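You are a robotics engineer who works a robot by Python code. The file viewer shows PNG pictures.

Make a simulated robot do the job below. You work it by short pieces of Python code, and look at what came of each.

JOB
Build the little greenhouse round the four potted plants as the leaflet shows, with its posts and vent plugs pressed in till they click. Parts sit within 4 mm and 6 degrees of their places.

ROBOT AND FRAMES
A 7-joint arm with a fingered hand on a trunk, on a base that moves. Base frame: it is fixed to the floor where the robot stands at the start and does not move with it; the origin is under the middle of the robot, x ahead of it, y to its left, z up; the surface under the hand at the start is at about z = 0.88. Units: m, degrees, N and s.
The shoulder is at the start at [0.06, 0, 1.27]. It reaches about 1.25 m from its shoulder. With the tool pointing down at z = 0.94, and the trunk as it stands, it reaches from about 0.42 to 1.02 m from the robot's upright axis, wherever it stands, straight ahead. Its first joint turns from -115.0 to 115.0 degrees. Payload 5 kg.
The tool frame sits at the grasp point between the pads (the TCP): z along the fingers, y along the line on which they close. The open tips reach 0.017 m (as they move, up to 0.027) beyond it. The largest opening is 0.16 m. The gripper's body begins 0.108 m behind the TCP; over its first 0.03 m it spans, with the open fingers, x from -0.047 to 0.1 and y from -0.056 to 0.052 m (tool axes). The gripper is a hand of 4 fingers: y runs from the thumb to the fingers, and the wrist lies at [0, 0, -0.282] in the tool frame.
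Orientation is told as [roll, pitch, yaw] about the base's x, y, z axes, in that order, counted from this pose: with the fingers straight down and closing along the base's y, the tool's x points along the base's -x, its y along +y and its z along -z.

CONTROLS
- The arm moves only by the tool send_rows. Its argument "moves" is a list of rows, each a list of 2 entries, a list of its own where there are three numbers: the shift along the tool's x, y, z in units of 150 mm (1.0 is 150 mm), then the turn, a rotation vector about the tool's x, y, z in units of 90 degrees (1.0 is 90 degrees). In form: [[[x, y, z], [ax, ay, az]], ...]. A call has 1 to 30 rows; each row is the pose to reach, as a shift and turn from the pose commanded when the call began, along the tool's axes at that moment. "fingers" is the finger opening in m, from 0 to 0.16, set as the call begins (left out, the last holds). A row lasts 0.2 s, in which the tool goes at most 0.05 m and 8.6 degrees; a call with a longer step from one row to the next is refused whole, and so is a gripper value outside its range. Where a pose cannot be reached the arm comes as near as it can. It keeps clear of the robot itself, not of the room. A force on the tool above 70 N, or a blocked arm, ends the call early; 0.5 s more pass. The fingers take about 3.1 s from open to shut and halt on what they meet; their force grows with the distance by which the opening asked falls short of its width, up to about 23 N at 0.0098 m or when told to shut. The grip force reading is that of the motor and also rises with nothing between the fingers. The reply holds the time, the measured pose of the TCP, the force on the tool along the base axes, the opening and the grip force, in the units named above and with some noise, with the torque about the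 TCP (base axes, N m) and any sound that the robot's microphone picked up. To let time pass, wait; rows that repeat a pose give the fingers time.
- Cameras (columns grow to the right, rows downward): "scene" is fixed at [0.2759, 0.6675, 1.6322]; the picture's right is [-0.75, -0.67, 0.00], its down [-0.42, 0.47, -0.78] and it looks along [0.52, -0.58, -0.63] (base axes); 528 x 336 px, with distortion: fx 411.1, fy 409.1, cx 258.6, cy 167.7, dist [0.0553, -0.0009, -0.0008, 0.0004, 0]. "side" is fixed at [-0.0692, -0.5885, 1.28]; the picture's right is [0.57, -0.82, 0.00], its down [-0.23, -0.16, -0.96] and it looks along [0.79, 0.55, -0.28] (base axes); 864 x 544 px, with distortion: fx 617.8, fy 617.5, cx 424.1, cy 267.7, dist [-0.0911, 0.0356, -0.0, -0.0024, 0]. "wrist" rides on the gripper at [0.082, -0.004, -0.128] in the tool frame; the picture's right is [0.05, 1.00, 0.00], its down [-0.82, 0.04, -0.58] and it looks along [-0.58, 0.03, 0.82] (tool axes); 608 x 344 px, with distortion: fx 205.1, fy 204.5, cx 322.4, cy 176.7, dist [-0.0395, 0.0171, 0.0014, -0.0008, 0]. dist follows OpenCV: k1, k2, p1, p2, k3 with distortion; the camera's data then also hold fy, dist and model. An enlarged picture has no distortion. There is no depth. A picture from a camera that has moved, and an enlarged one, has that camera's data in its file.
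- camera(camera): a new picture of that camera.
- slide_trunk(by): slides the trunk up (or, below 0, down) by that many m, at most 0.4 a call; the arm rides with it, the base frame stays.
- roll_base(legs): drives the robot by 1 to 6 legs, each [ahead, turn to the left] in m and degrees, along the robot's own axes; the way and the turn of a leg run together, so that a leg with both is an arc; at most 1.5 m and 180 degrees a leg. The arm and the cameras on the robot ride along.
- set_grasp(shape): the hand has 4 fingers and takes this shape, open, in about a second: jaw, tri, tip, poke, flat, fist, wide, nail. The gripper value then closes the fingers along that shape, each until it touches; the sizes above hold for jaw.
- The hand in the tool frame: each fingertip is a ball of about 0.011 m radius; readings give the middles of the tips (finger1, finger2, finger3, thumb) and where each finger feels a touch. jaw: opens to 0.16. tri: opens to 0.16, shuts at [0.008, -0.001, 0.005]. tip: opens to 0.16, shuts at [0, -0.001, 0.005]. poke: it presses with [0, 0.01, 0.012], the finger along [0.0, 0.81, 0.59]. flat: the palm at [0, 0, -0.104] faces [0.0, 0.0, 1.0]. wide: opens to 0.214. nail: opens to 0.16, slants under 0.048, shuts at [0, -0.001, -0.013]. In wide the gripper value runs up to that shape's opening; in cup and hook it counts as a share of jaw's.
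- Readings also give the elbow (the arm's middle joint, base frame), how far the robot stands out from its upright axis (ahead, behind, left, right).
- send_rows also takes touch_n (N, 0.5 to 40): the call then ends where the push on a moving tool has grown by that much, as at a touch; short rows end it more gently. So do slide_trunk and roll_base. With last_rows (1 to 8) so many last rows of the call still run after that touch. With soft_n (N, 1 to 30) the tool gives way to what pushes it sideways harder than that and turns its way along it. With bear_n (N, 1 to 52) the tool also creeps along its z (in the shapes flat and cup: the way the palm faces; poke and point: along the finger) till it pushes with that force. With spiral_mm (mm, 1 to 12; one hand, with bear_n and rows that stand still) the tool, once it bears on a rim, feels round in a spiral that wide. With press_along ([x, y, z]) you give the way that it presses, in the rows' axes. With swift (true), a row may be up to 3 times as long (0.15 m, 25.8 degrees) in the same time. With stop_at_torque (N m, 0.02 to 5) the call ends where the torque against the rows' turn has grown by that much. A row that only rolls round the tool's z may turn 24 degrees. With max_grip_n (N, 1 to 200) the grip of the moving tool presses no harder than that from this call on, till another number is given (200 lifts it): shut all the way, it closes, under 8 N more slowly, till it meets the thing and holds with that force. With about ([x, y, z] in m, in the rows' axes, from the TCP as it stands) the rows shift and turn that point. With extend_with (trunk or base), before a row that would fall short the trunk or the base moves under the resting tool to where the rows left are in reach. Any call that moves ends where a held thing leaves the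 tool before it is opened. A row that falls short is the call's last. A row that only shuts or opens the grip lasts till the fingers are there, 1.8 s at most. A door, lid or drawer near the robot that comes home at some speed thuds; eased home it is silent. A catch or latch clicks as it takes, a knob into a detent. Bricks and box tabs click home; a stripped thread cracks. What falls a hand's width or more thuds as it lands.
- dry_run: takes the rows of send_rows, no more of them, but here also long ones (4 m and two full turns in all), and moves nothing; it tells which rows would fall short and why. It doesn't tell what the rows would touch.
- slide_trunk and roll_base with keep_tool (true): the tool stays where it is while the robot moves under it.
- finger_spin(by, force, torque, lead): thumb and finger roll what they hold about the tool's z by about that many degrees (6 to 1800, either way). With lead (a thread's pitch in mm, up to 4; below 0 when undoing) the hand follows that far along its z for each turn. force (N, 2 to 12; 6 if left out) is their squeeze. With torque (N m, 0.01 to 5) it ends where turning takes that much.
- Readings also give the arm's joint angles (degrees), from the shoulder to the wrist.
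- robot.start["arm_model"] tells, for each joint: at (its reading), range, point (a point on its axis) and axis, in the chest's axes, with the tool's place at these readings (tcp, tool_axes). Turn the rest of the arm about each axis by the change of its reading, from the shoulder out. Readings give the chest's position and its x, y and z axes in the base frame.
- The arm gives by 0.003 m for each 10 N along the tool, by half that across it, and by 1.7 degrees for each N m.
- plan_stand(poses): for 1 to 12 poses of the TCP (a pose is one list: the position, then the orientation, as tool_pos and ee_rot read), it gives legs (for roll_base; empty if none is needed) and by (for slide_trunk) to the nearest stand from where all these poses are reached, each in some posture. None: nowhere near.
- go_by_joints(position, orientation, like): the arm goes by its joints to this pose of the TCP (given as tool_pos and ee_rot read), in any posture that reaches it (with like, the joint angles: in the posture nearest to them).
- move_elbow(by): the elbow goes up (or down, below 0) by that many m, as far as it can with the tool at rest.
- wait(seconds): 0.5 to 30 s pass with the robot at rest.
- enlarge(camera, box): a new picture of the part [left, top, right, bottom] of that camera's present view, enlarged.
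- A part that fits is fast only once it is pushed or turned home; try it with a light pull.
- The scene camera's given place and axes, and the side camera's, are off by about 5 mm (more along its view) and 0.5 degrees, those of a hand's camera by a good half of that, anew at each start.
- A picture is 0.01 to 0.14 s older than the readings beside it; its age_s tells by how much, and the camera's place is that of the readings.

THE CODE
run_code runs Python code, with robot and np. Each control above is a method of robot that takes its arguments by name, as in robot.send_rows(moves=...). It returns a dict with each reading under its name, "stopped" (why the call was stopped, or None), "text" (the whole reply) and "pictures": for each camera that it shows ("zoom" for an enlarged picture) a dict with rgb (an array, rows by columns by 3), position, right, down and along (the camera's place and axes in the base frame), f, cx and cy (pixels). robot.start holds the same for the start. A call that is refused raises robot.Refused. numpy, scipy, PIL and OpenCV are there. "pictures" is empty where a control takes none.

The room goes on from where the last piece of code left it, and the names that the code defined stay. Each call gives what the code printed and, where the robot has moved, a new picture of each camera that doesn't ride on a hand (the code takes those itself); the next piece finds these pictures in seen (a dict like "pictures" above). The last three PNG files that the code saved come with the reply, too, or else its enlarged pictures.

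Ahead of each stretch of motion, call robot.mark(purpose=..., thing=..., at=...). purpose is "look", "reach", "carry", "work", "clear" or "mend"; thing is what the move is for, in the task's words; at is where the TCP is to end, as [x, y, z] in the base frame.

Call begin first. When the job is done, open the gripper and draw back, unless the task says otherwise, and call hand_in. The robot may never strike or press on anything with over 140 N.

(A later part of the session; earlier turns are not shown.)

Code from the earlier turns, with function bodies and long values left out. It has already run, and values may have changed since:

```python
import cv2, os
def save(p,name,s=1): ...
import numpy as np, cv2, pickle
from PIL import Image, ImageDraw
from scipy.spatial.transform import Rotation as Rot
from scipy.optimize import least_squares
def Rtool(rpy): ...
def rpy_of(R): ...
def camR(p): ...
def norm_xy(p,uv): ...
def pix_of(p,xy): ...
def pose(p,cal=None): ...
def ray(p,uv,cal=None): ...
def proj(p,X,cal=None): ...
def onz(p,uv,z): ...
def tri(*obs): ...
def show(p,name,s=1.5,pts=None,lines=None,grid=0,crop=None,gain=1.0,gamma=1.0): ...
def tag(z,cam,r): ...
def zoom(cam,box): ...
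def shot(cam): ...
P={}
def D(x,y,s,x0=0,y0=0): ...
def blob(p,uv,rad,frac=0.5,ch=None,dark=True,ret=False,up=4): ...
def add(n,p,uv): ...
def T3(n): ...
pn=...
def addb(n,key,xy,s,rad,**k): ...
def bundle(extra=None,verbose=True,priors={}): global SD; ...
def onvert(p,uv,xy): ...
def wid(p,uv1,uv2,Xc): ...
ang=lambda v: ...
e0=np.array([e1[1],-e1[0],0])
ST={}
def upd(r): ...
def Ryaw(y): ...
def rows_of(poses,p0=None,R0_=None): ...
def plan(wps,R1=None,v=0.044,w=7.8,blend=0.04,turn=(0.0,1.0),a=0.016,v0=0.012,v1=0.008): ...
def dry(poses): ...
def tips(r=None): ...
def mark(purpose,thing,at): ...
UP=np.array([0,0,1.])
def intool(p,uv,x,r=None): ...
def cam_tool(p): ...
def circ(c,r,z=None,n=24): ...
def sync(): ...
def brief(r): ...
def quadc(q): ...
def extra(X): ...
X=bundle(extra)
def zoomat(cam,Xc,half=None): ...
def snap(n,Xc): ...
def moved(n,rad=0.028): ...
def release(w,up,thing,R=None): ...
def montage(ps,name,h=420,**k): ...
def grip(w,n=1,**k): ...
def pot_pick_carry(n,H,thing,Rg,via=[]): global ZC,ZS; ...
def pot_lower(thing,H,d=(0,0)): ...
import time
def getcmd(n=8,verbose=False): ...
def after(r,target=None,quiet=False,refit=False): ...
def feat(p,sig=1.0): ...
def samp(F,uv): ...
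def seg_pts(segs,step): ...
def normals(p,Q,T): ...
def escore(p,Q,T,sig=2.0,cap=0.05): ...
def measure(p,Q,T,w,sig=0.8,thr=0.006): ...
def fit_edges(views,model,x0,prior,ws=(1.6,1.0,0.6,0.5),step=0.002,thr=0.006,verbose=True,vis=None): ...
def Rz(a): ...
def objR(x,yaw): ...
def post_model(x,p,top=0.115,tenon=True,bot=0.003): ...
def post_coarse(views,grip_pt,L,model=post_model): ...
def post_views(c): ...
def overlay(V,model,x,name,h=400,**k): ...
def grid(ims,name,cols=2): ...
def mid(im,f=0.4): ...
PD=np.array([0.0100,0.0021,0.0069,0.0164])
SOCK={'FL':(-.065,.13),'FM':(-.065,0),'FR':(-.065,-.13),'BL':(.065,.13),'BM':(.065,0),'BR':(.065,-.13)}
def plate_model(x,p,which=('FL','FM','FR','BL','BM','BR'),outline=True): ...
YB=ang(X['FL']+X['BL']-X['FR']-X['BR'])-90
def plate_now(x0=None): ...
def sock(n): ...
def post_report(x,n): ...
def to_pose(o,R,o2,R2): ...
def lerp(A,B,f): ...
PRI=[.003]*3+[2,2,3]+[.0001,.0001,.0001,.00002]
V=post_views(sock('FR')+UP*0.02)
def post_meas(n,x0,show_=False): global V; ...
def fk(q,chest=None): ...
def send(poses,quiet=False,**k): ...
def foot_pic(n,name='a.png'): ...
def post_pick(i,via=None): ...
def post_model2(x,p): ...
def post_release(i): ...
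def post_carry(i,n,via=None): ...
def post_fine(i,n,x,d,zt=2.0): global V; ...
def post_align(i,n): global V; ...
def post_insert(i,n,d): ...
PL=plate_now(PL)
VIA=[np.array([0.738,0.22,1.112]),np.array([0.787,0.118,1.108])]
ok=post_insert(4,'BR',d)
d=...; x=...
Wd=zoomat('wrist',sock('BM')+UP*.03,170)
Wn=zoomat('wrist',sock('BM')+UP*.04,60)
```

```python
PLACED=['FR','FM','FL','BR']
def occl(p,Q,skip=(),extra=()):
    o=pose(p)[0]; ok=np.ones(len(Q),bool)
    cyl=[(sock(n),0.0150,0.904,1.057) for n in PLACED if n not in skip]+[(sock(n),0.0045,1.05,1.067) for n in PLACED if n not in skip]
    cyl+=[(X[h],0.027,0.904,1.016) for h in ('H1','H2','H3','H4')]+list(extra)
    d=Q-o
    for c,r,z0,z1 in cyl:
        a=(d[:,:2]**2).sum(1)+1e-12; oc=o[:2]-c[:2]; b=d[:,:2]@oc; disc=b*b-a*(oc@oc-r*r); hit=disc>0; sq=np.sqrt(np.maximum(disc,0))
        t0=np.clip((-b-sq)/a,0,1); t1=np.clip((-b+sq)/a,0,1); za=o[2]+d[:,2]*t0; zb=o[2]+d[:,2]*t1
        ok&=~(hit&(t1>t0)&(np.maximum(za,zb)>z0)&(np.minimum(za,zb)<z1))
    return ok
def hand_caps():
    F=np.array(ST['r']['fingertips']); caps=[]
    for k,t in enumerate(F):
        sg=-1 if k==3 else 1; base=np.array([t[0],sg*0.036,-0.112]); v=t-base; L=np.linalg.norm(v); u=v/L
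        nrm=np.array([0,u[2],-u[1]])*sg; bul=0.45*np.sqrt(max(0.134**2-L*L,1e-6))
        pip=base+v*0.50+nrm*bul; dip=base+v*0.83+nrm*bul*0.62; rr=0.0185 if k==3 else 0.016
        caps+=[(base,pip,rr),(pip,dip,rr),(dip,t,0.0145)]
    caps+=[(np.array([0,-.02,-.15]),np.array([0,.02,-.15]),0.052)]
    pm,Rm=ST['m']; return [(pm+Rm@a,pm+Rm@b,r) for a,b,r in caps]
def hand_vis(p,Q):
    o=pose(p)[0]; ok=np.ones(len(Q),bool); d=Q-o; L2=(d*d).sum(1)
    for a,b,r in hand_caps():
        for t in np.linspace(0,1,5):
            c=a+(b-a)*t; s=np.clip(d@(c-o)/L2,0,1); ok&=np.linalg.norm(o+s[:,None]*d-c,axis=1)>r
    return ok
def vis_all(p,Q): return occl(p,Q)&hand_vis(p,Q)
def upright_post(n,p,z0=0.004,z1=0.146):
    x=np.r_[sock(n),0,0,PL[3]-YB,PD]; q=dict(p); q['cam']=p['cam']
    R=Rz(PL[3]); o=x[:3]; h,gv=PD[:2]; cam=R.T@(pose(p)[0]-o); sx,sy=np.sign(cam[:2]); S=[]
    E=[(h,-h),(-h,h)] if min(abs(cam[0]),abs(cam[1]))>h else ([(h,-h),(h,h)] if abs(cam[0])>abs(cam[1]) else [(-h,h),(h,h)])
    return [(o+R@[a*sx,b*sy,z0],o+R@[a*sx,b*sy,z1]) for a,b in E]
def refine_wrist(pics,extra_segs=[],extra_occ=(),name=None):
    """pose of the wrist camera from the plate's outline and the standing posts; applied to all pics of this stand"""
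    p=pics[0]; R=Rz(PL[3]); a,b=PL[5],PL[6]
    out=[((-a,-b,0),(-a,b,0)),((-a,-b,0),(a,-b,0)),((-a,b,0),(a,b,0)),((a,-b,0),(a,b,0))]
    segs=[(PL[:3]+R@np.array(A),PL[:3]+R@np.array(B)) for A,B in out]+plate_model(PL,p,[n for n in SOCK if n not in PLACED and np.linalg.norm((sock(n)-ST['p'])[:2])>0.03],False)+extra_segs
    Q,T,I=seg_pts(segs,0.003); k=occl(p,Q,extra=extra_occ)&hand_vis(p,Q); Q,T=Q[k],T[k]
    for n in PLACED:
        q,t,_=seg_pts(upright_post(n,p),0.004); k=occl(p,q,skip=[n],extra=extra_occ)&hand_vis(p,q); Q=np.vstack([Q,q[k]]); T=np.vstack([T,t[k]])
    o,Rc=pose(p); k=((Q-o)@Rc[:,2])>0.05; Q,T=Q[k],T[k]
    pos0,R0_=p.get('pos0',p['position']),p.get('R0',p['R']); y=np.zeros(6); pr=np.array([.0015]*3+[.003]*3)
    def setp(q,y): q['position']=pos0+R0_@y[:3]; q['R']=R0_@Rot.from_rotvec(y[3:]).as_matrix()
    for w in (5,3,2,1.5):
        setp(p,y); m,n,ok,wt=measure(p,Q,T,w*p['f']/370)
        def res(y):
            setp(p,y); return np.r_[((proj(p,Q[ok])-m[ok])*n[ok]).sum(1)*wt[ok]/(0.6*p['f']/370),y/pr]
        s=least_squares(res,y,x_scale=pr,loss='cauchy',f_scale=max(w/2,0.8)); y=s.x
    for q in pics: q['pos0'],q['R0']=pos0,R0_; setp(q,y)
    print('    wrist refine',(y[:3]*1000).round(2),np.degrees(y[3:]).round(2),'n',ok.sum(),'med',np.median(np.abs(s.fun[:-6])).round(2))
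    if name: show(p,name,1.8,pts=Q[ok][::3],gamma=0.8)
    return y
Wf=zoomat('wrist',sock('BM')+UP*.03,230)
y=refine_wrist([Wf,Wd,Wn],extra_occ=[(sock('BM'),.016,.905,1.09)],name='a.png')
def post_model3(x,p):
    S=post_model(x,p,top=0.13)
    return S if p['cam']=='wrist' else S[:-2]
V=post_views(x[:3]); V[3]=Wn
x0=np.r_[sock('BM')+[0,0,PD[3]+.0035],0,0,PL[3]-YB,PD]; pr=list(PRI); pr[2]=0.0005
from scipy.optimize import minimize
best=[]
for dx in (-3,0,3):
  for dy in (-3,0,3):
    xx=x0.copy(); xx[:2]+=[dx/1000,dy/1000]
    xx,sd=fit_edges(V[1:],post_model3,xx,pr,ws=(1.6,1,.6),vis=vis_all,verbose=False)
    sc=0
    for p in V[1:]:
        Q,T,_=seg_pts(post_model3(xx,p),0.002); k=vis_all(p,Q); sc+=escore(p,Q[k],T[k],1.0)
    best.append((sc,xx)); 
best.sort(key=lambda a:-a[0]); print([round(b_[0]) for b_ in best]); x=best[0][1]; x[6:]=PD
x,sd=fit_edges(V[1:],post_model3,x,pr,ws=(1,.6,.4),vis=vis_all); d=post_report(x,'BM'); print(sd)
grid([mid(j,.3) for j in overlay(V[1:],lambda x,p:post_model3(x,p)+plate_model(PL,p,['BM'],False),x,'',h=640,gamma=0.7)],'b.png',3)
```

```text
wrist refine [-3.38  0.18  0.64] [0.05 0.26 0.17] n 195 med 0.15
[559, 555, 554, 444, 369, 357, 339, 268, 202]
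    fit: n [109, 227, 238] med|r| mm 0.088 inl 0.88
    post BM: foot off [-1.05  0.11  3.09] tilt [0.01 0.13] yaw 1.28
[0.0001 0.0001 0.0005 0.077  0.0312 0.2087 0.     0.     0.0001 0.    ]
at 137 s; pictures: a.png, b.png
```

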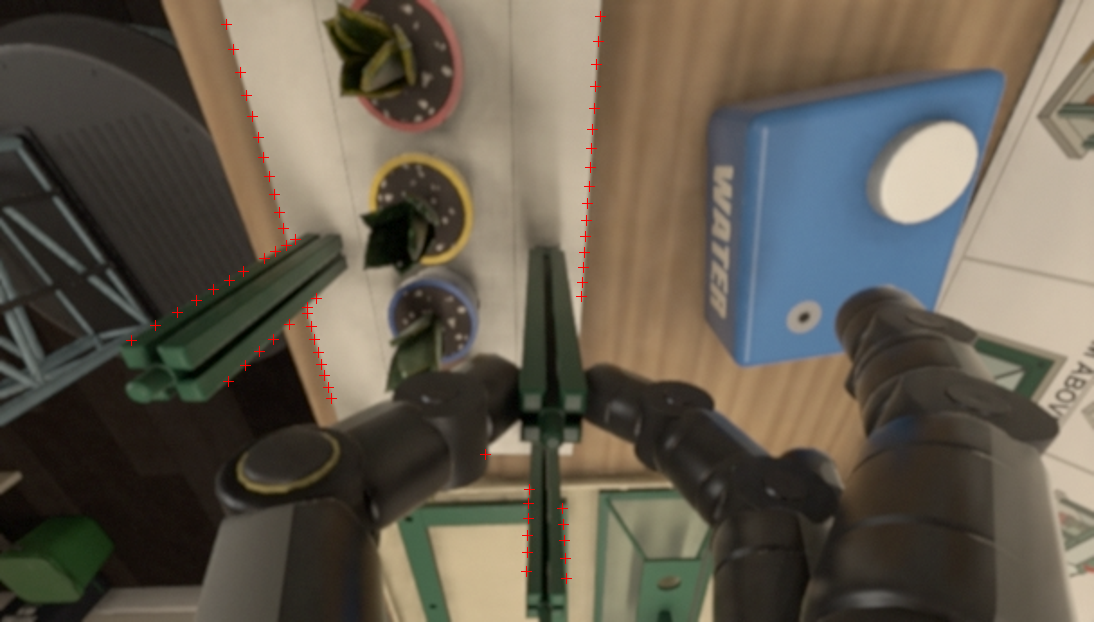

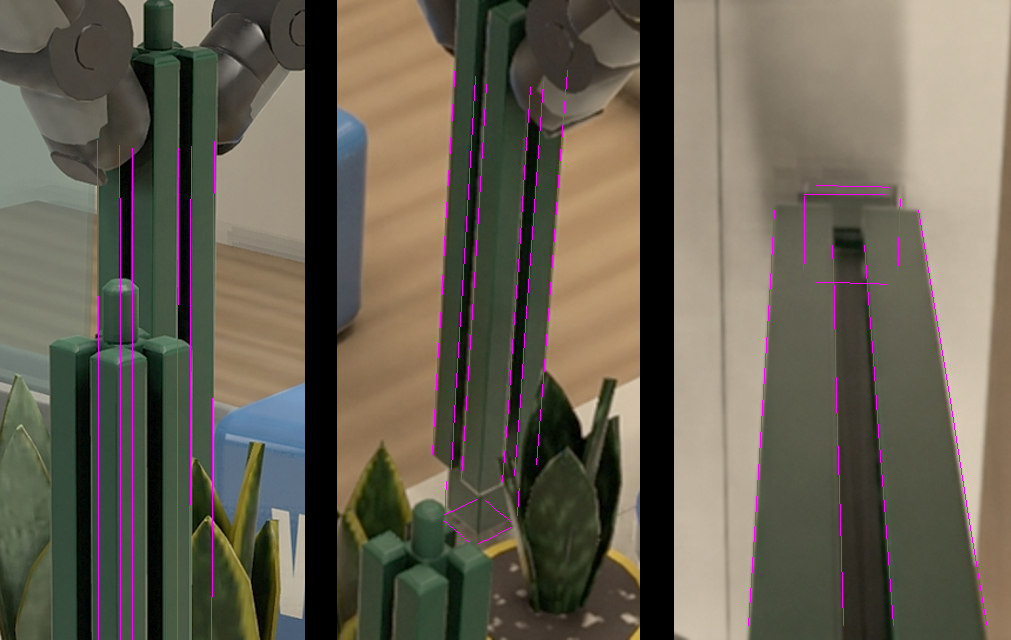

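```python
def post_insert(i,n,d,dyaw=0):
    nm=f'post {i}'; p0=ST['p'].copy(); R=Rz(-dyaw)@ST['R']; dd=np.r_[-d[:2]/1000,0]; D_=d[2]+16.4
    mark('carry',nm,p0+dd-UP*D_/1000)
    zs=[0.8,1.8,max(d[2]-0.3,2.5),d[2]+1,d[2]+3,d[2]+6,d[2]+9.5,d[2]+12.5,D_-2,D_-0.5]
    r=send([(p0+dd-UP*z/1000,R) for z in zs],touch_n=5,quiet=True)
    print('    F',r['ft_force'])
    if p0[2]-ST['m'][0][2]<(D_-4)/1000: foot_pic(n); return False
    p1=ST['p'].copy(); mark('work',nm,p1-UP*0.003)
    r=send([(p1-UP*z/1000,R) for z in (1.5,3,4.3,5.5,6.7,7.8,8.8,9.6)],touch_n=18,quiet=True)
    print('    press F',r['ft_force'],'heard',r.get('heard'))
    if 'snap' not in str(r.get('heard')) and 'click' not in str(r.get('heard')): foot_pic(n); return False
    p2=ST['p'].copy(); t=p2+UP*(r['ft_force'][2]+4.5)*0.000465; mark('work',nm,t)
    r=send([(p2+(t-p2)*f,R) for f in (.45,.85,1,1)],quiet=True); print('    pull F',r['ft_force'],r.get('heard'))
    foot_pic(n); PLACED.append(n); return True
ok=post_insert(5,'BM',d,1.2); print(ok); os.replace('a.png','b.png')
def post_fit_occ(n,x0,zsig,offs=(-3,0,3),tenon=True):
    global V
    V=post_views(x0[:3]); Wf=zoomat('wrist',sock(n)+UP*.03,230)
    refine_wrist([Wf,V[3]],extra_occ=[(sock(n),.02,.905,1.09)])
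    mdl=(lambda x,p:post_model(x,p,top=.13)) if tenon else post_model3
    pr=list(PRI); pr[2]=zsig; best=[]
    for dx in offs:
      for dy in offs:
        xx=x0.copy(); xx[:2]+=[dx/1000,dy/1000]
        if tenon: xx[3]+=np.degrees(dy/140); xx[4]-=np.degrees(dx/140)
        xx,sd=fit_edges(V,mdl,xx,pr,ws=(1.6,1,.6),vis=vis_all,verbose=False); sc=0
        for p in V:
            Q,T,_=seg_pts(mdl(xx,p),0.002); k=vis_all(p,Q); sc+=escore(p,Q[k],T[k],1.0) if k.any() else 0
        best.append((sc,xx))
    best.sort(key=lambda a:-a[0]); print([round(b_[0]) for b_ in best][:8]); x=best[0][1]; x[6:]=PD
    x,sd=fit_edges(V,mdl,x,pr,ws=(1,.6,.4),vis=vis_all); d=post_report(x,n)
    grid([mid(j,.25) for j in overlay(V,lambda x,p:mdl(x,p)+plate_model(PL,p,[n],False),x,'',h=560,gamma=0.7)],'a.png',4)
    return x,d
if ok:
    post_release(5)
    assert moved('P6',0.012)<1
    post_pick(6); post_carry(6,'BL',[np.array([0.735,0.22,1.112])])
    x,d=post_fit_occ('BL',np.r_[sock('BL')+[0,0,PD[3]+.0103],0,0,PL[3]-YB,PD],0.001,offs=(-6,-3,0,3))
```

```text
cmd [ 0.7647 -0.015   1.0484] [   1.26    0.44 -104.99] err [ 0.37  0.34 -0.42 -0.28 -0.01  0.1 ]
    F [-0.1, 0.9, 0.0]
    cmd [ 0.7647 -0.015   1.0388] [   1.26    0.44 -104.99] err [-0.38  0.42  5.29 -0.21 -0.16  0.11]
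    press F [-1.6, 0.5, 13.4] heard snap
    cmd [ 0.7647 -0.015   1.0471] [   1.26    0.44 -104.99] err [-0.2   0.58 -1.65 -0.2   0.    0.07]
    pull F [-0.2, 0.3, -4.4] None
True
144.6 | [0.7645, -0.0152, 1.0971] | [1.3, 0.2, -104.9] | [-0.8, 0.3, -0.5] | [0.02, -0.01, -0.01] | 0.0445 | 0.1 | stop: None
    fingertips: [[0.029, 0.124, -0.0147], [0.0002, 0.0319, 0.0065], [-0.0299, 0.1255, -0.0153], [0.0007, -0.035, 0.0041]]
    cmd [ 0.7647 -0.015   1.0971] [   1.26    0.44 -104.99] err [ 0.45 -0.22  0.04 -0.25 -0.07  0.05]
moved P6 {'side': (np.float64(0.0), np.float64(0.0), 0.99), 'scene': (np.float64(0.0), np.float64(0.0), 1.0)}
    cmd [0.7222 0.463  1.046 ] [   0.     0.  -100.1] err [ 0.63 -0.24 -0.76 -0.17 -0.11  0.05]
149.5 | [0.7225, 0.464, 1.045] | [0.2, -0.1, -100.0] | [-0.6, 1.0, -0.2] | [0.01, -0.02, 0.0] | 0.0181 | 23.1 | stop: None
    mean force: [0.01, 0.27, -0.03]
    fingertips: [[0.0298, 0.1084, -0.0033], [-0.0005, 0.0149, 0.0056], [-0.0295, 0.109, -0.0026], [0.0001, -0.0198, 0.0029]]
    touch: [-, [0.0001, 0.0092, 0.0054], -, [0.0002, -0.0111, 0.0023]]
    cmd [0.7222 0.463  1.046 ] [   0.     0.  -100.1] err [ 1.02  0.4  -1.25 -0.11 -0.18 -0.01]
    cmd [0.7956 0.1118 1.074 ] [   0.7   -1.3 -105.1] err [ 0.09 -0.81 -0.86 -0.04 -0.09  0.07]
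    wrist refine [-0.22 -4.64  0.16] [-0.56  0.02  0.01] n 235 med 0.32
[836, 835, 825, 812, 555, 555, 532, 491]
    fit: n [83, 170, 373, 241] med|r| mm 0.137 inl 0.89
    post BL: foot off [ 0.32 -2.36 10.41] tilt [-0.79  1.06] yaw -3.27
at 153 s; pictures: scene, side, b.png, a.png
```

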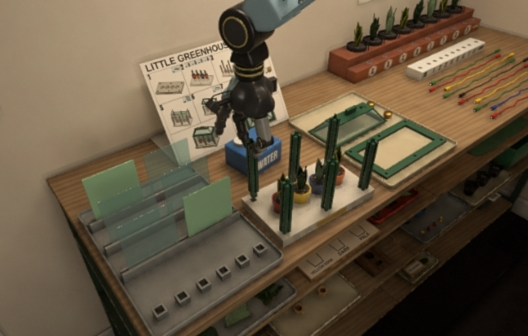

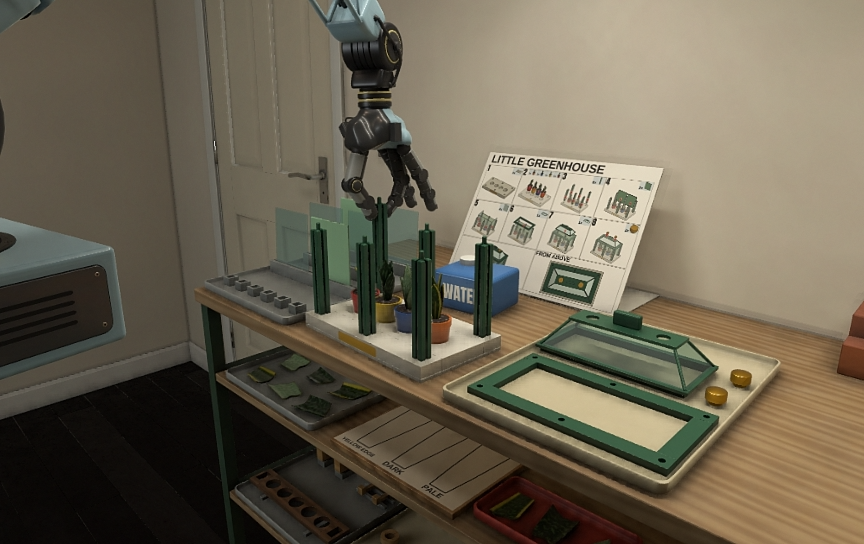

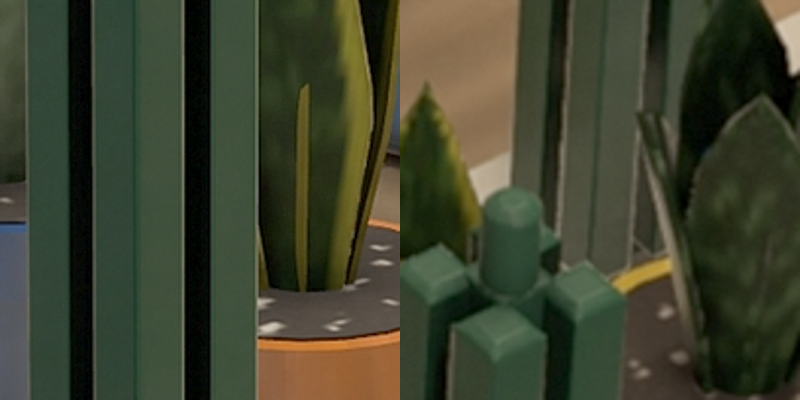

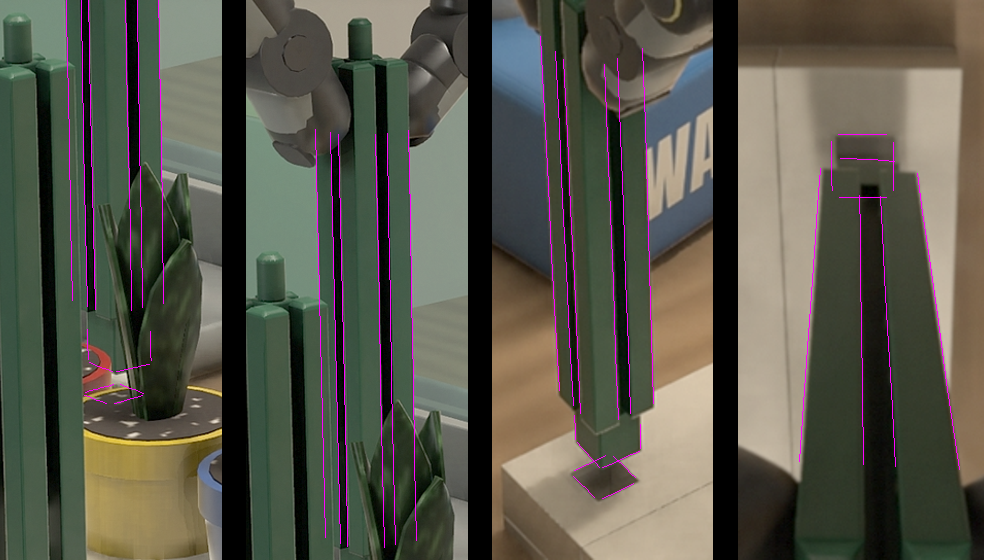

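```python
x,sd=fit_edges(V[:3],lambda x,p:post_model(x,p,top=.13),x,PRI,ws=(1,.6,.4),vis=vis_all); d=post_report(x,'BL')
o2=sock('BL')+UP*(PD[3]+0.0035); tg=to_pose(x[:3],objR(x,YB),o2,Rz(PL[3]))
mark('carry','post 6',tg[0]-UP*0.02)
A=(ST['p'],ST['R']); r=send([lerp(A,tg,f) for f in (.3,.7,1)],quiet=True)
x,d=post_fit_occ('BL',np.r_[o2,0,0,PL[3]-YB,PD],0.0004,offs=(-1.5,1.5),tenon=False)
pr=list(PRI); pr[2]=0.0003
x,sd=fit_edges(V[:3],post_model3,x,pr,ws=(1,.6,.4),vis=vis_all); d=post_report(x,'BL')
```

```text
fit: n [84, 171, 373] med|r| mm 0.099 inl 0.91
    post BL: foot off [ 0.22 -2.13 10.55] tilt [-0.78  1.09] yaw -1.55
    cmd [0.7924 0.1118 1.067 ] [   1.55   -0.26 -103.56] err [ 0.42  0.85 -0.11  0.08  0.06 -0.01]
    wrist refine [-2.32 -1.09  0.53] [-0.29  0.27  0.09] n 209 med 0.48
[765, 735, 466, 383]
    fit: n [60, 145, 359, 220] med|r| mm 0.106 inl 0.76
    post BL: foot off [-0.44 -0.23  5.63] tilt [-0.33  0.17] yaw 1.47
    fit: n [58, 146, 358] med|r| mm 0.099 inl 0.93
    post BL: foot off [-0.86 -0.01  5.64] tilt [-0.12  0.43] yaw -0.00
at 154 s; pictures: scene, side, a.png
```

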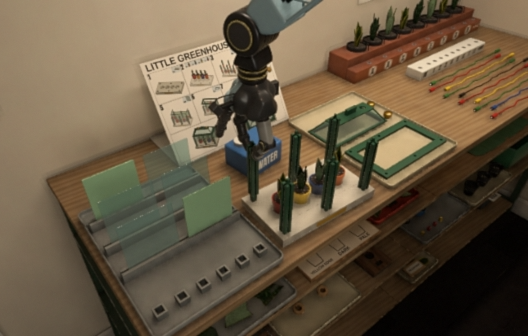

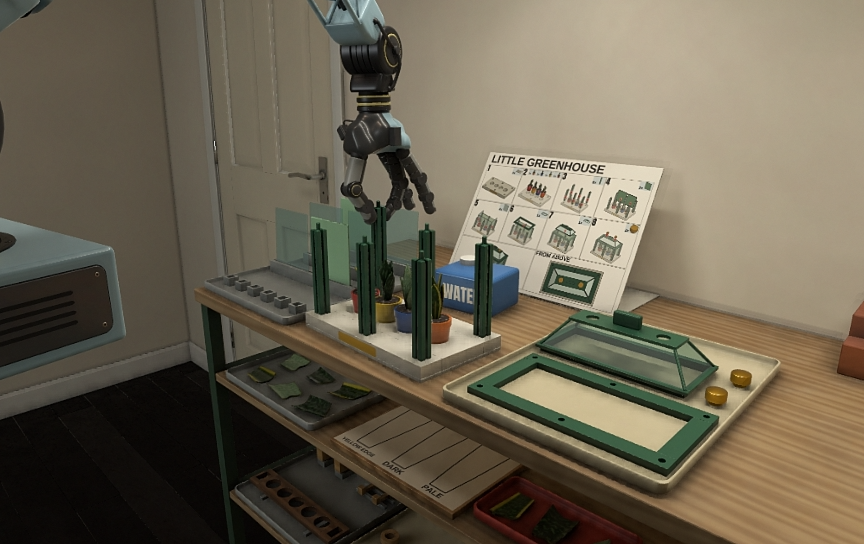

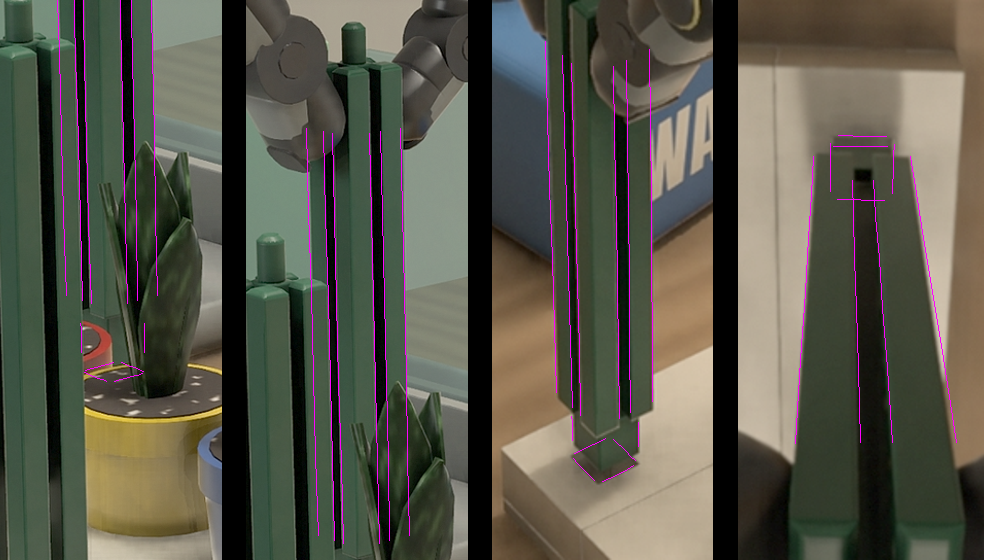

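```python
ok=post_insert(6,'BL',np.array([-0.55,-0.05,3.8])); print(ok)
PL=plate_now(PL)
```

```text
cmd [0.7929 0.1118 1.0473] [   1.55   -0.26 -103.56] err [ 0.47  0.93 -0.44  0.07  0.07  0.  ]
    F [-0.3, 0.5, -0.4]
    cmd [0.7929 0.1118 1.0377] [   1.55   -0.26 -103.56] err [-0.16  1.5   6.11  0.15 -0.12 -0.03]
    press F [-2.5, -1.3, 13.7] heard snap
    cmd [0.7929 0.1118 1.0461] [   1.55   -0.26 -103.56] err [ 0.37  0.53 -1.45  0.06  0.04 -0.09]
    pull F [-1.8, -0.4, -1.7] None
True
    fit: n [373, 429] med|r| mm 0.053 inl 0.87
    plate shift mm [-0.01 -0.   -0.03] deg 0.01
at 159 s; pictures: scene, side, a.png
```

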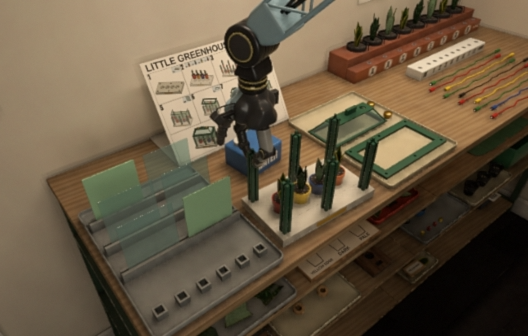

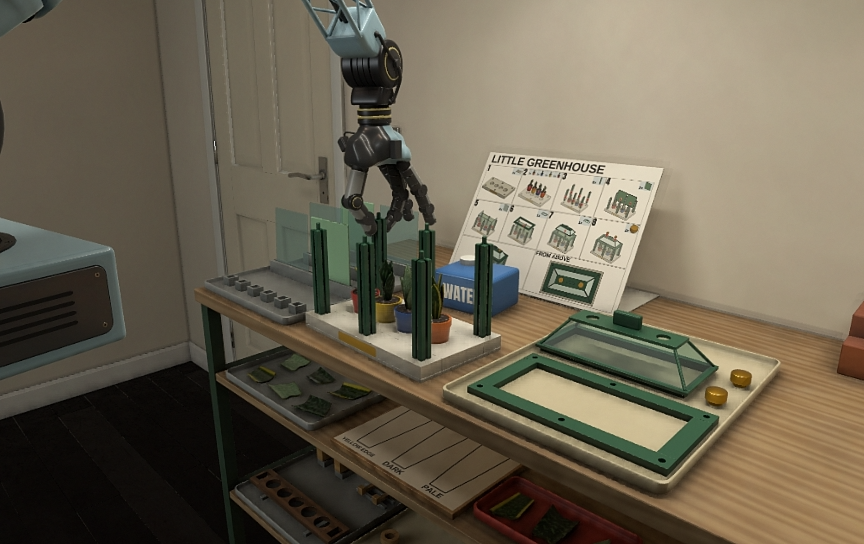

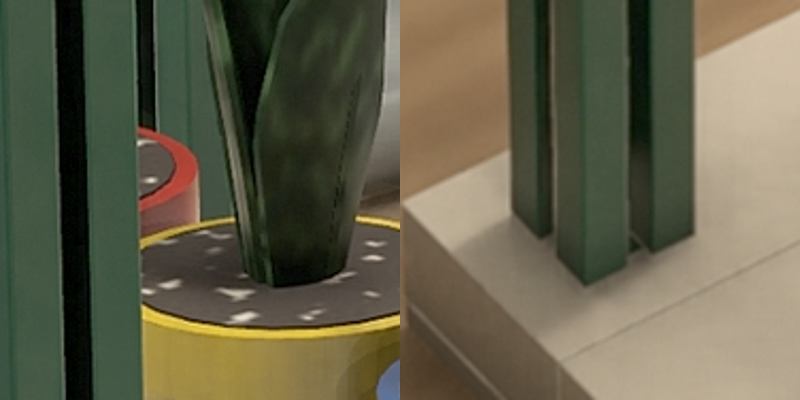

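```python
mark('clear','post 6',ST['p'])
r=after(robot.set_grasp(shape='jaw'),(ST['p'],ST['R']))
for n in pn: 
    c=(X[n+'l']+X[n+'r'])/2; print(n,c)
poses=[]
for n in ('G2','C4'):
    c=(X[n+'l']+X[n+'r'])/2
    for z in (1.02,1.22): poses.append([c[0],c[1],z,5,0,-100])
poses+=[[0.623,-0.05,1.22,5,0,-102.7],[0.623,-0.05,1.03,5,0,-102.7],[0.672,-0.127,1.22,5,0,-12.7],[0.672,-0.127,1.03,5,0,-12.7],[0.638,-0.357,0.90,0,0,-100]]
print(robot.plan_stand(poses=[[float(a) for a in p] for p in poses])['text'])
for dx in (0.10,0.12,0.14):
    c=(X['G2l']+X['G2r'])/2
    for z in (1.02,1.10,1.21): print(dx,z,robot.dry_run(moves=rows_of([(np.array([c[0]-dx,c[1],z]),Rtool([5,0,-100]))]))['text'][:110].split('\n')[0])
print('table edge',onz(P['sb'],D(300,590,1.5),0.88)@e0,onz(P['cb'],D(1000,605,2.5),0.88)@e0)
Image.new('RGB',(8,8)).save('a.png')
```

```text
160.1 | [0.7941, 0.1117, 1.0466] | [1.5, -0.2, -103.6] | [-0.1, -0.1, 0.2] | [-0.01, 0.04, 0.02] | 0.1597 | 0.0 | stop: None
    fingertips: [[0.0299, 0.0913, 0.0052], [-0.0005, 0.0857, 0.0078], [-0.03, 0.0907, 0.0058], [-0.0004, -0.0849, 0.007]]
    cmd [0.7929 0.1118 1.0461] [   1.55   -0.26 -103.56] err [ 0.24  0.56 -0.2  -0.02  0.02 -0.07]
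G1 [0.8039 0.2476 1.0335]
C1 [0.8349 0.3885 1.0334]
C2 [0.8988 0.2307 1.0335]
C3 [0.9244 0.3723 1.0334]
C4 [0.9882 0.2149 1.0334]
G2 [1.013  0.3564 1.0335]
legs: [[0.0, 33.7], [0.2704, 0.0], [0.0, -33.7]]
by: 0.0
0.1 1.02 every row is in reach
0.1 1.1 every row is in reach
0.1 1.21 every row is in reach
0.12 1.02 every row is in reach
0.12 1.1 every row is in reach
0.12 1.21 every row is in reach
0.14 1.02 every row is in reach
0.14 1.1 every row is in reach
0.14 1.21 every row is in reach
table edge 0.5584830154310813 0.5639881539537096
at 160 s; pictures: scene, side, a.png
```

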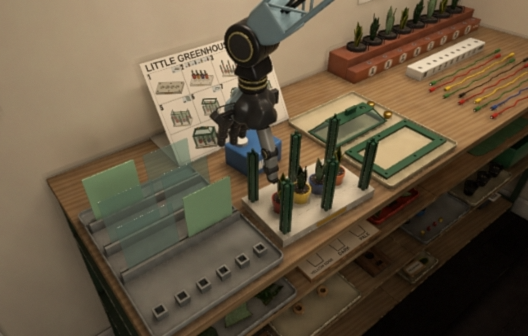

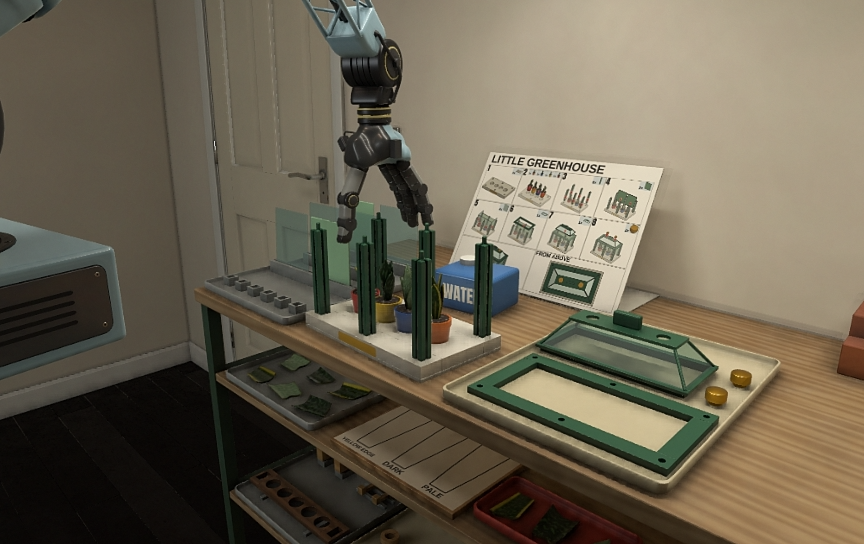

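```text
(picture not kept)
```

```python
for n in pn: snap(n,X[n+'r'])
ROLL=5.0
def pane_reach(n,first=[]):
    c=(X[n+'l']+X[n+'r'])/2; RG=Rtool([ROLL,0,-100.2]); g=c+RG@[0,0.002,0]; g[2]=1.0225
    mark('reach',PNAME[n],g)
    ps=plan(first+[g+UP*0.085,g],RG,blend=0.04,turn=(0.1,0.75),v1=0.006); print(len(ps))
    return send(ps,fingers=0.028,quiet=True)
PNAME={'G1':'green pane 1','G2':'green pane 2','C1':'clear pane 1','C2':'clear pane 2','C3':'clear pane 3','C4':'clear pane 4'}
r=pane_reach('G1',[ST['p']+UP*0.075]); print(r['fingertips'],r['ft_force'])
moved('G1',0.012)
c=(X['G1l']+X['G1r'])/2
montage([zoomat('wrist',c,130),zoomat('side',c)],'a.png',gamma=0.8)
```

```text
9
    cmd [0.8059 0.2472 1.0225] [   5.     0.  -100.2] err [-0.22  0.77  0.3   0.01  0.06  0.05]
[[0.03, 0.0259, 0.0063], [0.0, 0.026, 0.0062], [-0.0306, 0.0263, 0.0064], [0.0008, -0.038, 0.0042]] [-0.5, 1.0, 0.0]
moved G1 {'side': (np.float64(-21.6), np.float64(-75.6), 0.62), 'scene': (np.float64(0.0), np.float64(-0.8), 0.86)}
at 163 s; pictures: scene, side, a.png
```

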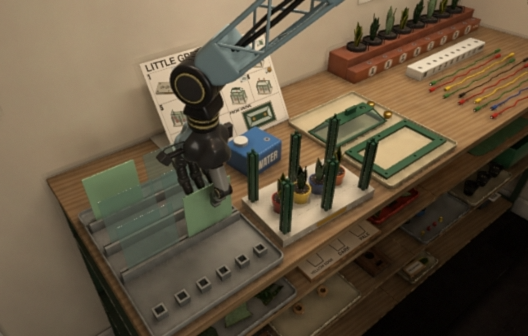

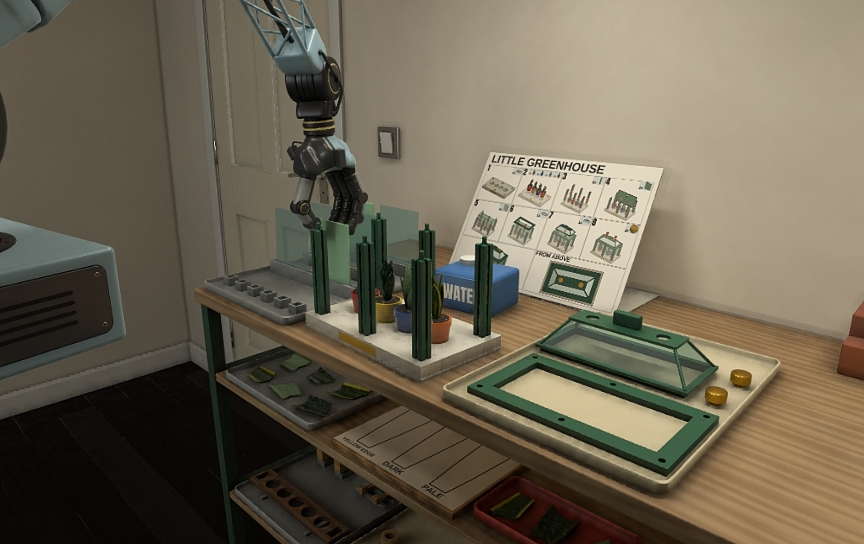

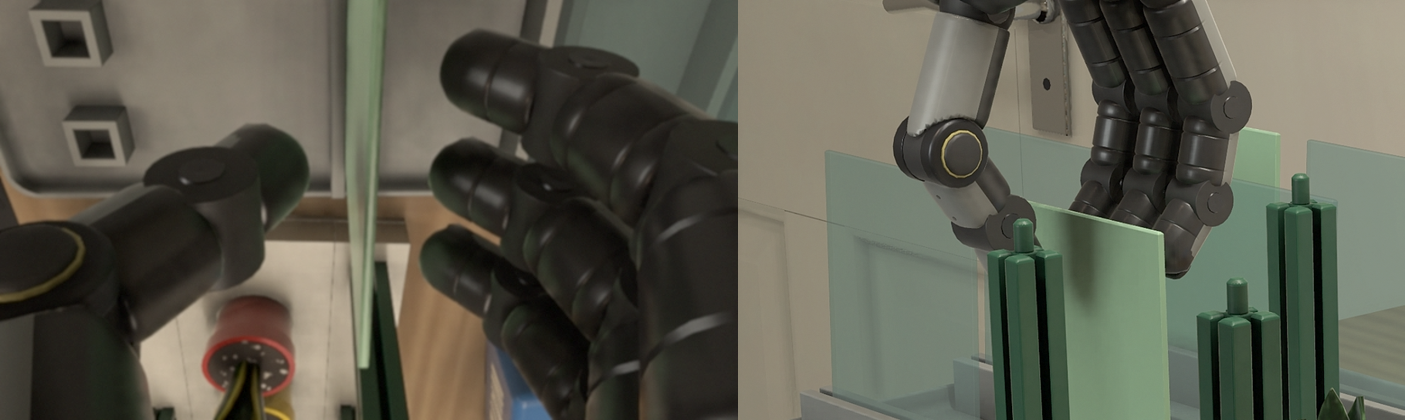

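```python
POST={}
def stand_model(x,p): return post_model(x,p,top=0.146,tenon=False,bot=0.01)
for n in SOCK:
    c=sock(n); Vn=[zoomat('side',c+UP*0.04),zoomat('side',c+UP*0.115),zoomat('scene',c+UP*0.09,50)]
    x0=np.r_[c,0,0,PL[3]-YB,PD]
    x,sd=fit_edges(Vn,stand_model,x0,[.0005,.0005,1e-5,.5,.5,1,1e-4,1e-4,1e-5,1e-5],ws=(1,.6,.4),vis=lambda p,Q:occl(p,Q,skip=[n])&hand_vis(p,Q))
    POST[n]=x; top=x[:3]+objR(x,YB)@UP*0.15
    print(n,'foot',((x[:3]-c)*1000).round(2),'top',((top-c-UP*.15)*1000).round(2),'yaw',round(x[5]+YB-PL[3],2))
r=grip(0.0)
P['g1w']=zoomat('wrist',ST['p'],130)
BAY={'BLbay':('BL','BM'),'BRbay':('BM','BR'),'FLbay':('FL','FM'),'FRbay':('FM','FR'),'Lbay':('FL','BL'),'Rbay':('FR','BR')}
def bayc(b): return (sock(BAY[b][0])+sock(BAY[b][1]))/2
def bayyaw(b): return PL[3]-90 if b[0] in 'BF' else PL[3]
def pane_carry(n,b,R=None,off=None,zb=1.070):
    g=ST['p'].copy(); R=Rtool([ROLL,0,bayyaw(b)]) if R is None else R
    t=bayc(b)+(R@[0,0.002,0] if off is None else off); t[2]=g[2]+(zb-0.8855)
    mark('carry',PNAME[n],t-UP*(zb-0.9043))
    ps=plan([g*[1,1,0]+UP*(t[2]+0.016),t+UP*0.016,t],R,blend=[0.045,0.015],turn=(0.42,0.92) if b[0] in 'BF' else (0.40,0.93),v0=0.006,a=0.008); print(len(ps))
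    return send(ps)
r=pane_carry('G1','BLbay')
c=bayc('BLbay')+UP*0.22
montage([zoomat('side',c,130),zoomat('scene',c,90)],'a.png',gamma=0.8)
montage([P['g1w'],zoomat('wrist',c-UP*0.05,130)],'b.png',gamma=0.8)
```

```text
fit: n [332, 326, 402] med|r| mm 0.092 inl 0.95
FL foot [ 0.03  0.02 -0.  ] top [ 0.15  0.03 -0.  ] yaw -0.3
    fit: n [318, 310, 406] med|r| mm 0.087 inl 0.88
FM foot [ 0.1  -0.08 -0.  ] top [ 0.06 -0.23 -0.  ] yaw -1.24
    fit: n [295, 287, 403] med|r| mm 0.1 inl 0.85
FR foot [-0.11 -0.29  0.  ] top [ 0.01 -0.26 -0.  ] yaw -1.09
    fit: n [86, 142, 403] med|r| mm 0.105 inl 0.87
BL foot [ 0.04  0.05 -0.  ] top [ 0.11  0.02 -0.  ] yaw -0.08
    fit: n [35, 109, 237] med|r| mm 0.131 inl 0.87
BM foot [-0.03  0.09  0.  ] top [ 0.01 -0.13 -0.  ] yaw -2.02
    fit: n [314, 307, 235] med|r| mm 0.116 inl 0.88
BR foot [ 0.01 -0.   -0.  ] top [ 0.   -0.03 -0.  ] yaw -0.37
164.4 | [0.8062, 0.2477, 1.023] | [5.0, 0.0, -100.2] | [0.2, 0.3, -0.2] | [-0.02, -0.02, -0.05] | 0.0001 | 22.9 | stop: None
    mean force: [0.25, 0.02, -0.08]
    fingertips: [[0.0302, 0.0068, 0.0071], [0.0002, 0.0066, 0.0061], [-0.0296, 0.0069, 0.0061], [-0.0001, -0.0143, 0.0032]]
    touch: [[0.0298, -0.0012, 0.0063], [-0.0002, -0.001, 0.0049], [-0.0298, -0.0002, 0.0054], [-0.0004, -0.0045, 0.0036]]
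    cmd [0.8059 0.2472 1.0225] [   5.     0.  -100.2] err [ 0.36  0.6  -0.06 -0.02 -0.02  0.06]
15
167.9 | [0.7795, 0.0502, 1.2059] | [5.0, -0.3, -102.6] | [0.0, -0.5, 0.1] | [0.01, 0.01, 0.03] | 0.0002 | 22.4 | stop: None
    fingertips: [[0.0302, 0.0068, 0.0071], [0.0002, 0.0066, 0.0061], [-0.0296, 0.0069, 0.0061], [-0.0001, -0.0143, 0.0032]]
    touch: [[0.03, -0.0011, 0.0045], [-0.0003, -0.001, 0.0043], [-0.0303, -0.0013, 0.0049], [0.0003, -0.0041, 0.0037]]
    cmd [0.7803 0.0488 1.207 ] [   5.      0.   -102.67] err [-0.06  1.68 -1.41 -0.3   0.07  0.06]
at 168 s; pictures: scene, side, a.png, b.png
```

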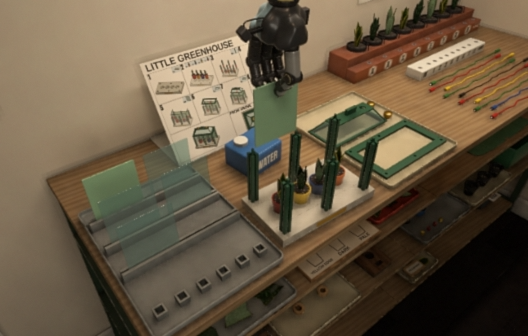

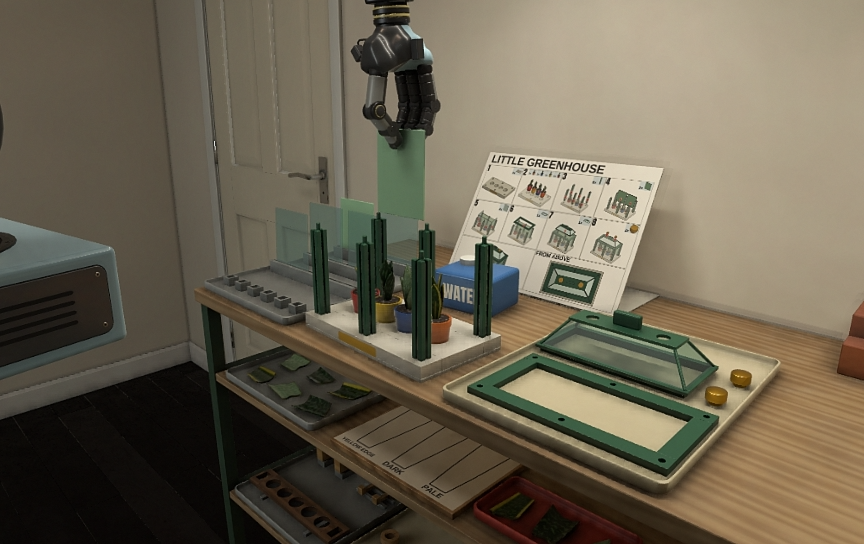

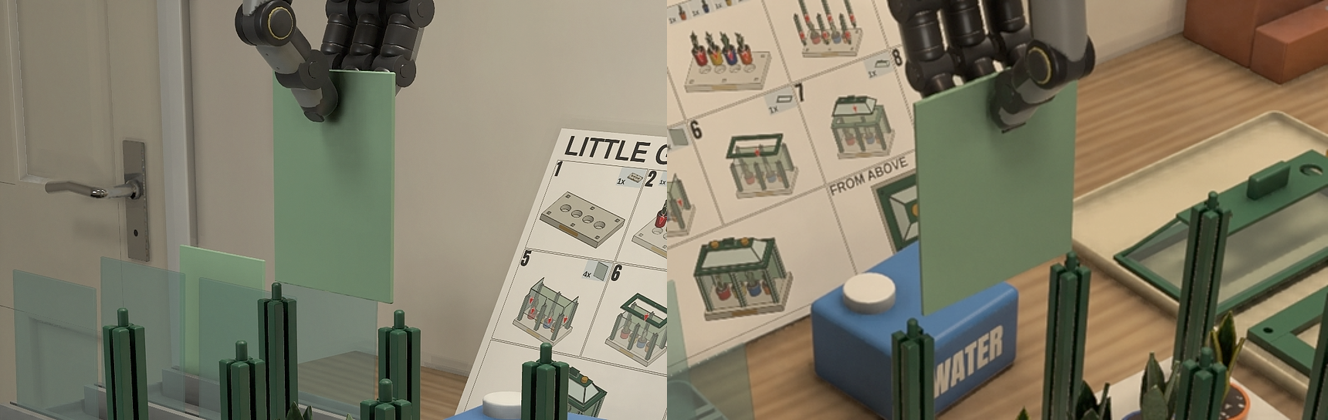

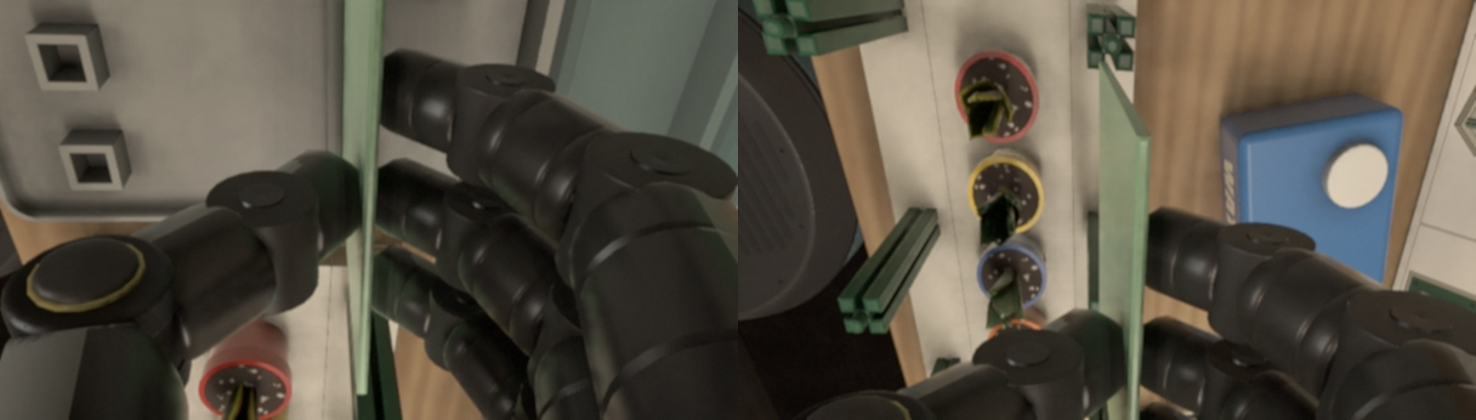

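```python
def box_sil(o,R,lo,hi,cam,rho=0.0005,trim=0.003):
    lo=np.array(lo)+rho; hi=np.array(hi)-rho; c=R.T@(cam-o); S=[]
    for k in range(3):
        a,b=[j for j in range(3) if j!=k]
        if hi[k]-lo[k]<0.008: continue
        for sa in (-1,1):
            for sb in (-1,1):
                pa=hi[a] if sa>0 else lo[a]; pb=hi[b] if sb>0 else lo[b]
                fa=(c[a]-pa)*sa>0; fb=(c[b]-pb)*sb>0
                if fa!=fb:
                    v=np.array([c[a]-pa,c[b]-pb]); n=np.array([-v[1],v[0]])/np.linalg.norm(v)
                    if n@[sa,sb]<0: n=-n
                    A=np.zeros(3);B=np.zeros(3); A[a]=B[a]=pa+rho*n[0]; A[b]=B[b]=pb+rho*n[1]; A[k]=lo[k]+trim; B[k]=hi[k]-trim
                    S.append((o+R@A,o+R@B))
    return S
class PaneModel:
    """x=[bottom centre, tilt x, tilt y, yaw, width, height, thickness]"""
    def __init__(s,yaw,xref): s.yaw=yaw; s.xref=xref; s.cache={}
    def __call__(s,x,p):
        # silhouette topology is frozen at xref so that the list keeps its shape
        R=objR(x,s.yaw); w,h,t=x[6:9]; rho=0.0005
        key=tuple(pose(p)[0].round(4))
        if key not in s.cache:
            xr=s.xref; c=objR(xr,s.yaw).T@(pose(p)[0]-xr[:3]); lo=np.array([-xr[8]/2,-xr[6]/2,0]); hi=np.array([xr[8]/2,xr[6]/2,xr[7]]); E=[]
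            for k in (1,2):
                a,b=[j for j in range(3) if j!=k]
                for sa in (-1,1):
                    for sb in (-1,1):
                        pa=hi[a] if sa>0 else lo[a]; pb=hi[b] if sb>0 else lo[b]
                        if ((c[a]-pa)*sa>0)!=((c[b]-pb)*sb>0):
                            v=np.array([c[a]-pa,c[b]-pb]); n=np.array([-v[1],v[0]])/np.linalg.norm(v)
                            E.append((k,a,b,sa,sb,n if n@[sa,sb]>0 else -n))
            s.cache[key]=E
        lo=np.array([-t/2,-w/2,0])+rho; hi=np.array([t/2,w/2,h])-rho; S=[]
        for k,a,b,sa,sb,n in s.cache[key]:
            A=np.zeros(3);B=np.zeros(3); A[a]=B[a]=(hi[a] if sa>0 else lo[a])+rho*n[0]; A[b]=B[b]=(hi[b] if sb>0 else lo[b])+rho*n[1]; A[k]=lo[k]+.002; B[k]=hi[k]-.002
            S.append((x[:3]+R@A,x[:3]+R@B))
        return S
GD=np.array([0.120,0.148,0.003])
def baynorm(b): return PL[3] if b[0] in 'BF' else PL[3]+90
def pane_views(c): return [zoomat('side',c+UP*0.025),zoomat('side',c+UP*0.115),zoomat('scene',c+UP*0.02),zoomat('scene',c+UP*0.115)]
def vis_pane(p,Q): return occl(p,Q)&hand_vis(p,Q)
def posttop(n): return (POST[n][:3]+objR(POST[n],YB)@UP*0.15+sock(n)+UP*0.15)/2
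def pane_report(x,b):
    yaw=baynorm(b); R=objR(x,yaw); Rb=Rz(yaw); T=[posttop(n) for n in BAY[b]]; c=(T[0]+T[1])/2
    if (T[0]-T[1])@Rb[:,1]<0: T=T[::-1]
    e=[Rb.T@(x[:3]+s*R[:,1]*x[6]/2-t)*1000 for s,t in ((1,T[0]),(-1,T[1]))]
    d=Rb.T@(x[:3]-c)*1000; tl=Rb.T@[x[3],x[4],0]
    print(f'    pane {b}: across {e[0][0]:.2f}/{e[1][0]:.2f} along {d[1]:.2f} height {e[0][2]:.2f}/{e[1][2]:.2f} | in-plane {tl[0]:.2f} lean {tl[1]:.2f} yaw {x[5]:.2f} | dims {(x[6:9]*1000).round(2)}')
    return d
def pane_coarse(V,b,thr=0.02):
    yaw=baynorm(b); Rb=Rz(yaw); pm,Rm=ST['m']; F=np.array(ST['r']['fingertips'])
    gp=pm+Rm@((F[:3].mean(0)+F[3])/2+[0,0.001,0])
    def mk(v):
        tl=Rb@[v[0],v[1],0]; x=np.r_[0,0,0,tl[0],tl[1],v[2],GD]; x[:3]=gp+Rb@np.array(v[3:6])/1000-objR(x,yaw)@UP*(GD[1]-0.016); return x
    M=PaneModel(yaw,mk(np.zeros(6))); x0=mk(np.zeros(6)); masks=[]
    for p in V:
        Q,T,I=seg_pts(M(x0,p),0.004); masks.append((vis_pane(p,Q),len(Q)))
    loc=[]
    for p,(k,_) in zip(V,masks):
        Q,T,I=seg_pts(M(x0,p),0.004); R=objR(x0,yaw); loc.append(((Q[k]-x0[:3])@R,T[k]@R))
    def sc(v,sig):
        x=mk(v); R=objR(x,yaw); return sum(escore(p,x[:3]+q@R.T,t@R.T,sig=sig,cap=thr) for p,(q,t) in zip(V,loc))
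    c=sorted([(sc([a,l,0,0,s,0],3.0),a,l,s) for a in np.arange(-1.6,1.61,.8) for l in np.arange(-5,5.1,.6) for s in (-2,0,2)],reverse=True)[:3]
    rs=[minimize(lambda v:-sc(v,2.0),[a,l,0,0,s,0],method='Nelder-Mead',options=dict(initial_simplex=np.array([a,l,0,0,s,0])+np.vstack([np.zeros(6),np.diag([.4,.4,.7,1,1,1.2])]),xatol=.04,fatol=.3,maxfev=400)) for _,a,l,s in c]
    return mk(min(rs,key=lambda r:r.fun).x)
GPRI=[.002]*3+[1,2,2]+[.00005,.00005,.00002]
def pane_fit(V,b,x0,pri=GPRI,ws=(1.6,1,.6,.4),thr=0.004):
    M=PaneModel(baynorm(b),x0); x,sd=fit_edges(V,M,x0,pri,ws=ws,vis=vis_pane,thr=thr); d=pane_report(x,b); return x,d,M
t0=time.time()
V=pane_views(bayc('BLbay')*[1,1,0]+UP*1.07); x=pane_coarse(V,'BLbay'); pane_report(x,'BLbay')
x,d,M=pane_fit(V,'BLbay',x,[.002]*3+[1,2,2]+[.001,.003,.001]); print(time.time()-t0)
grid([mid(j,.75) for j in overlay([V[0],V[2]],M,x,'',h=560,gamma=0.8)],'a.png',2)
```

```text
pane BLbay: across -4.88/-3.00 along -2.39 height 14.04/16.98 | in-plane -1.42 lean 1.35 yaw 0.86 | dims [120. 148.   3.]
    fit: n [159, 126, 147, 113] med|r| mm 0.031 inl 0.94
    pane BLbay: across -5.65/-2.56 along -1.23 height 14.11/15.74 | in-plane -0.79 lean 1.47 yaw 1.40 | dims [124.39 149.57  -1.71]
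5.946678638458252
at 168 s; pictures: a.png
```

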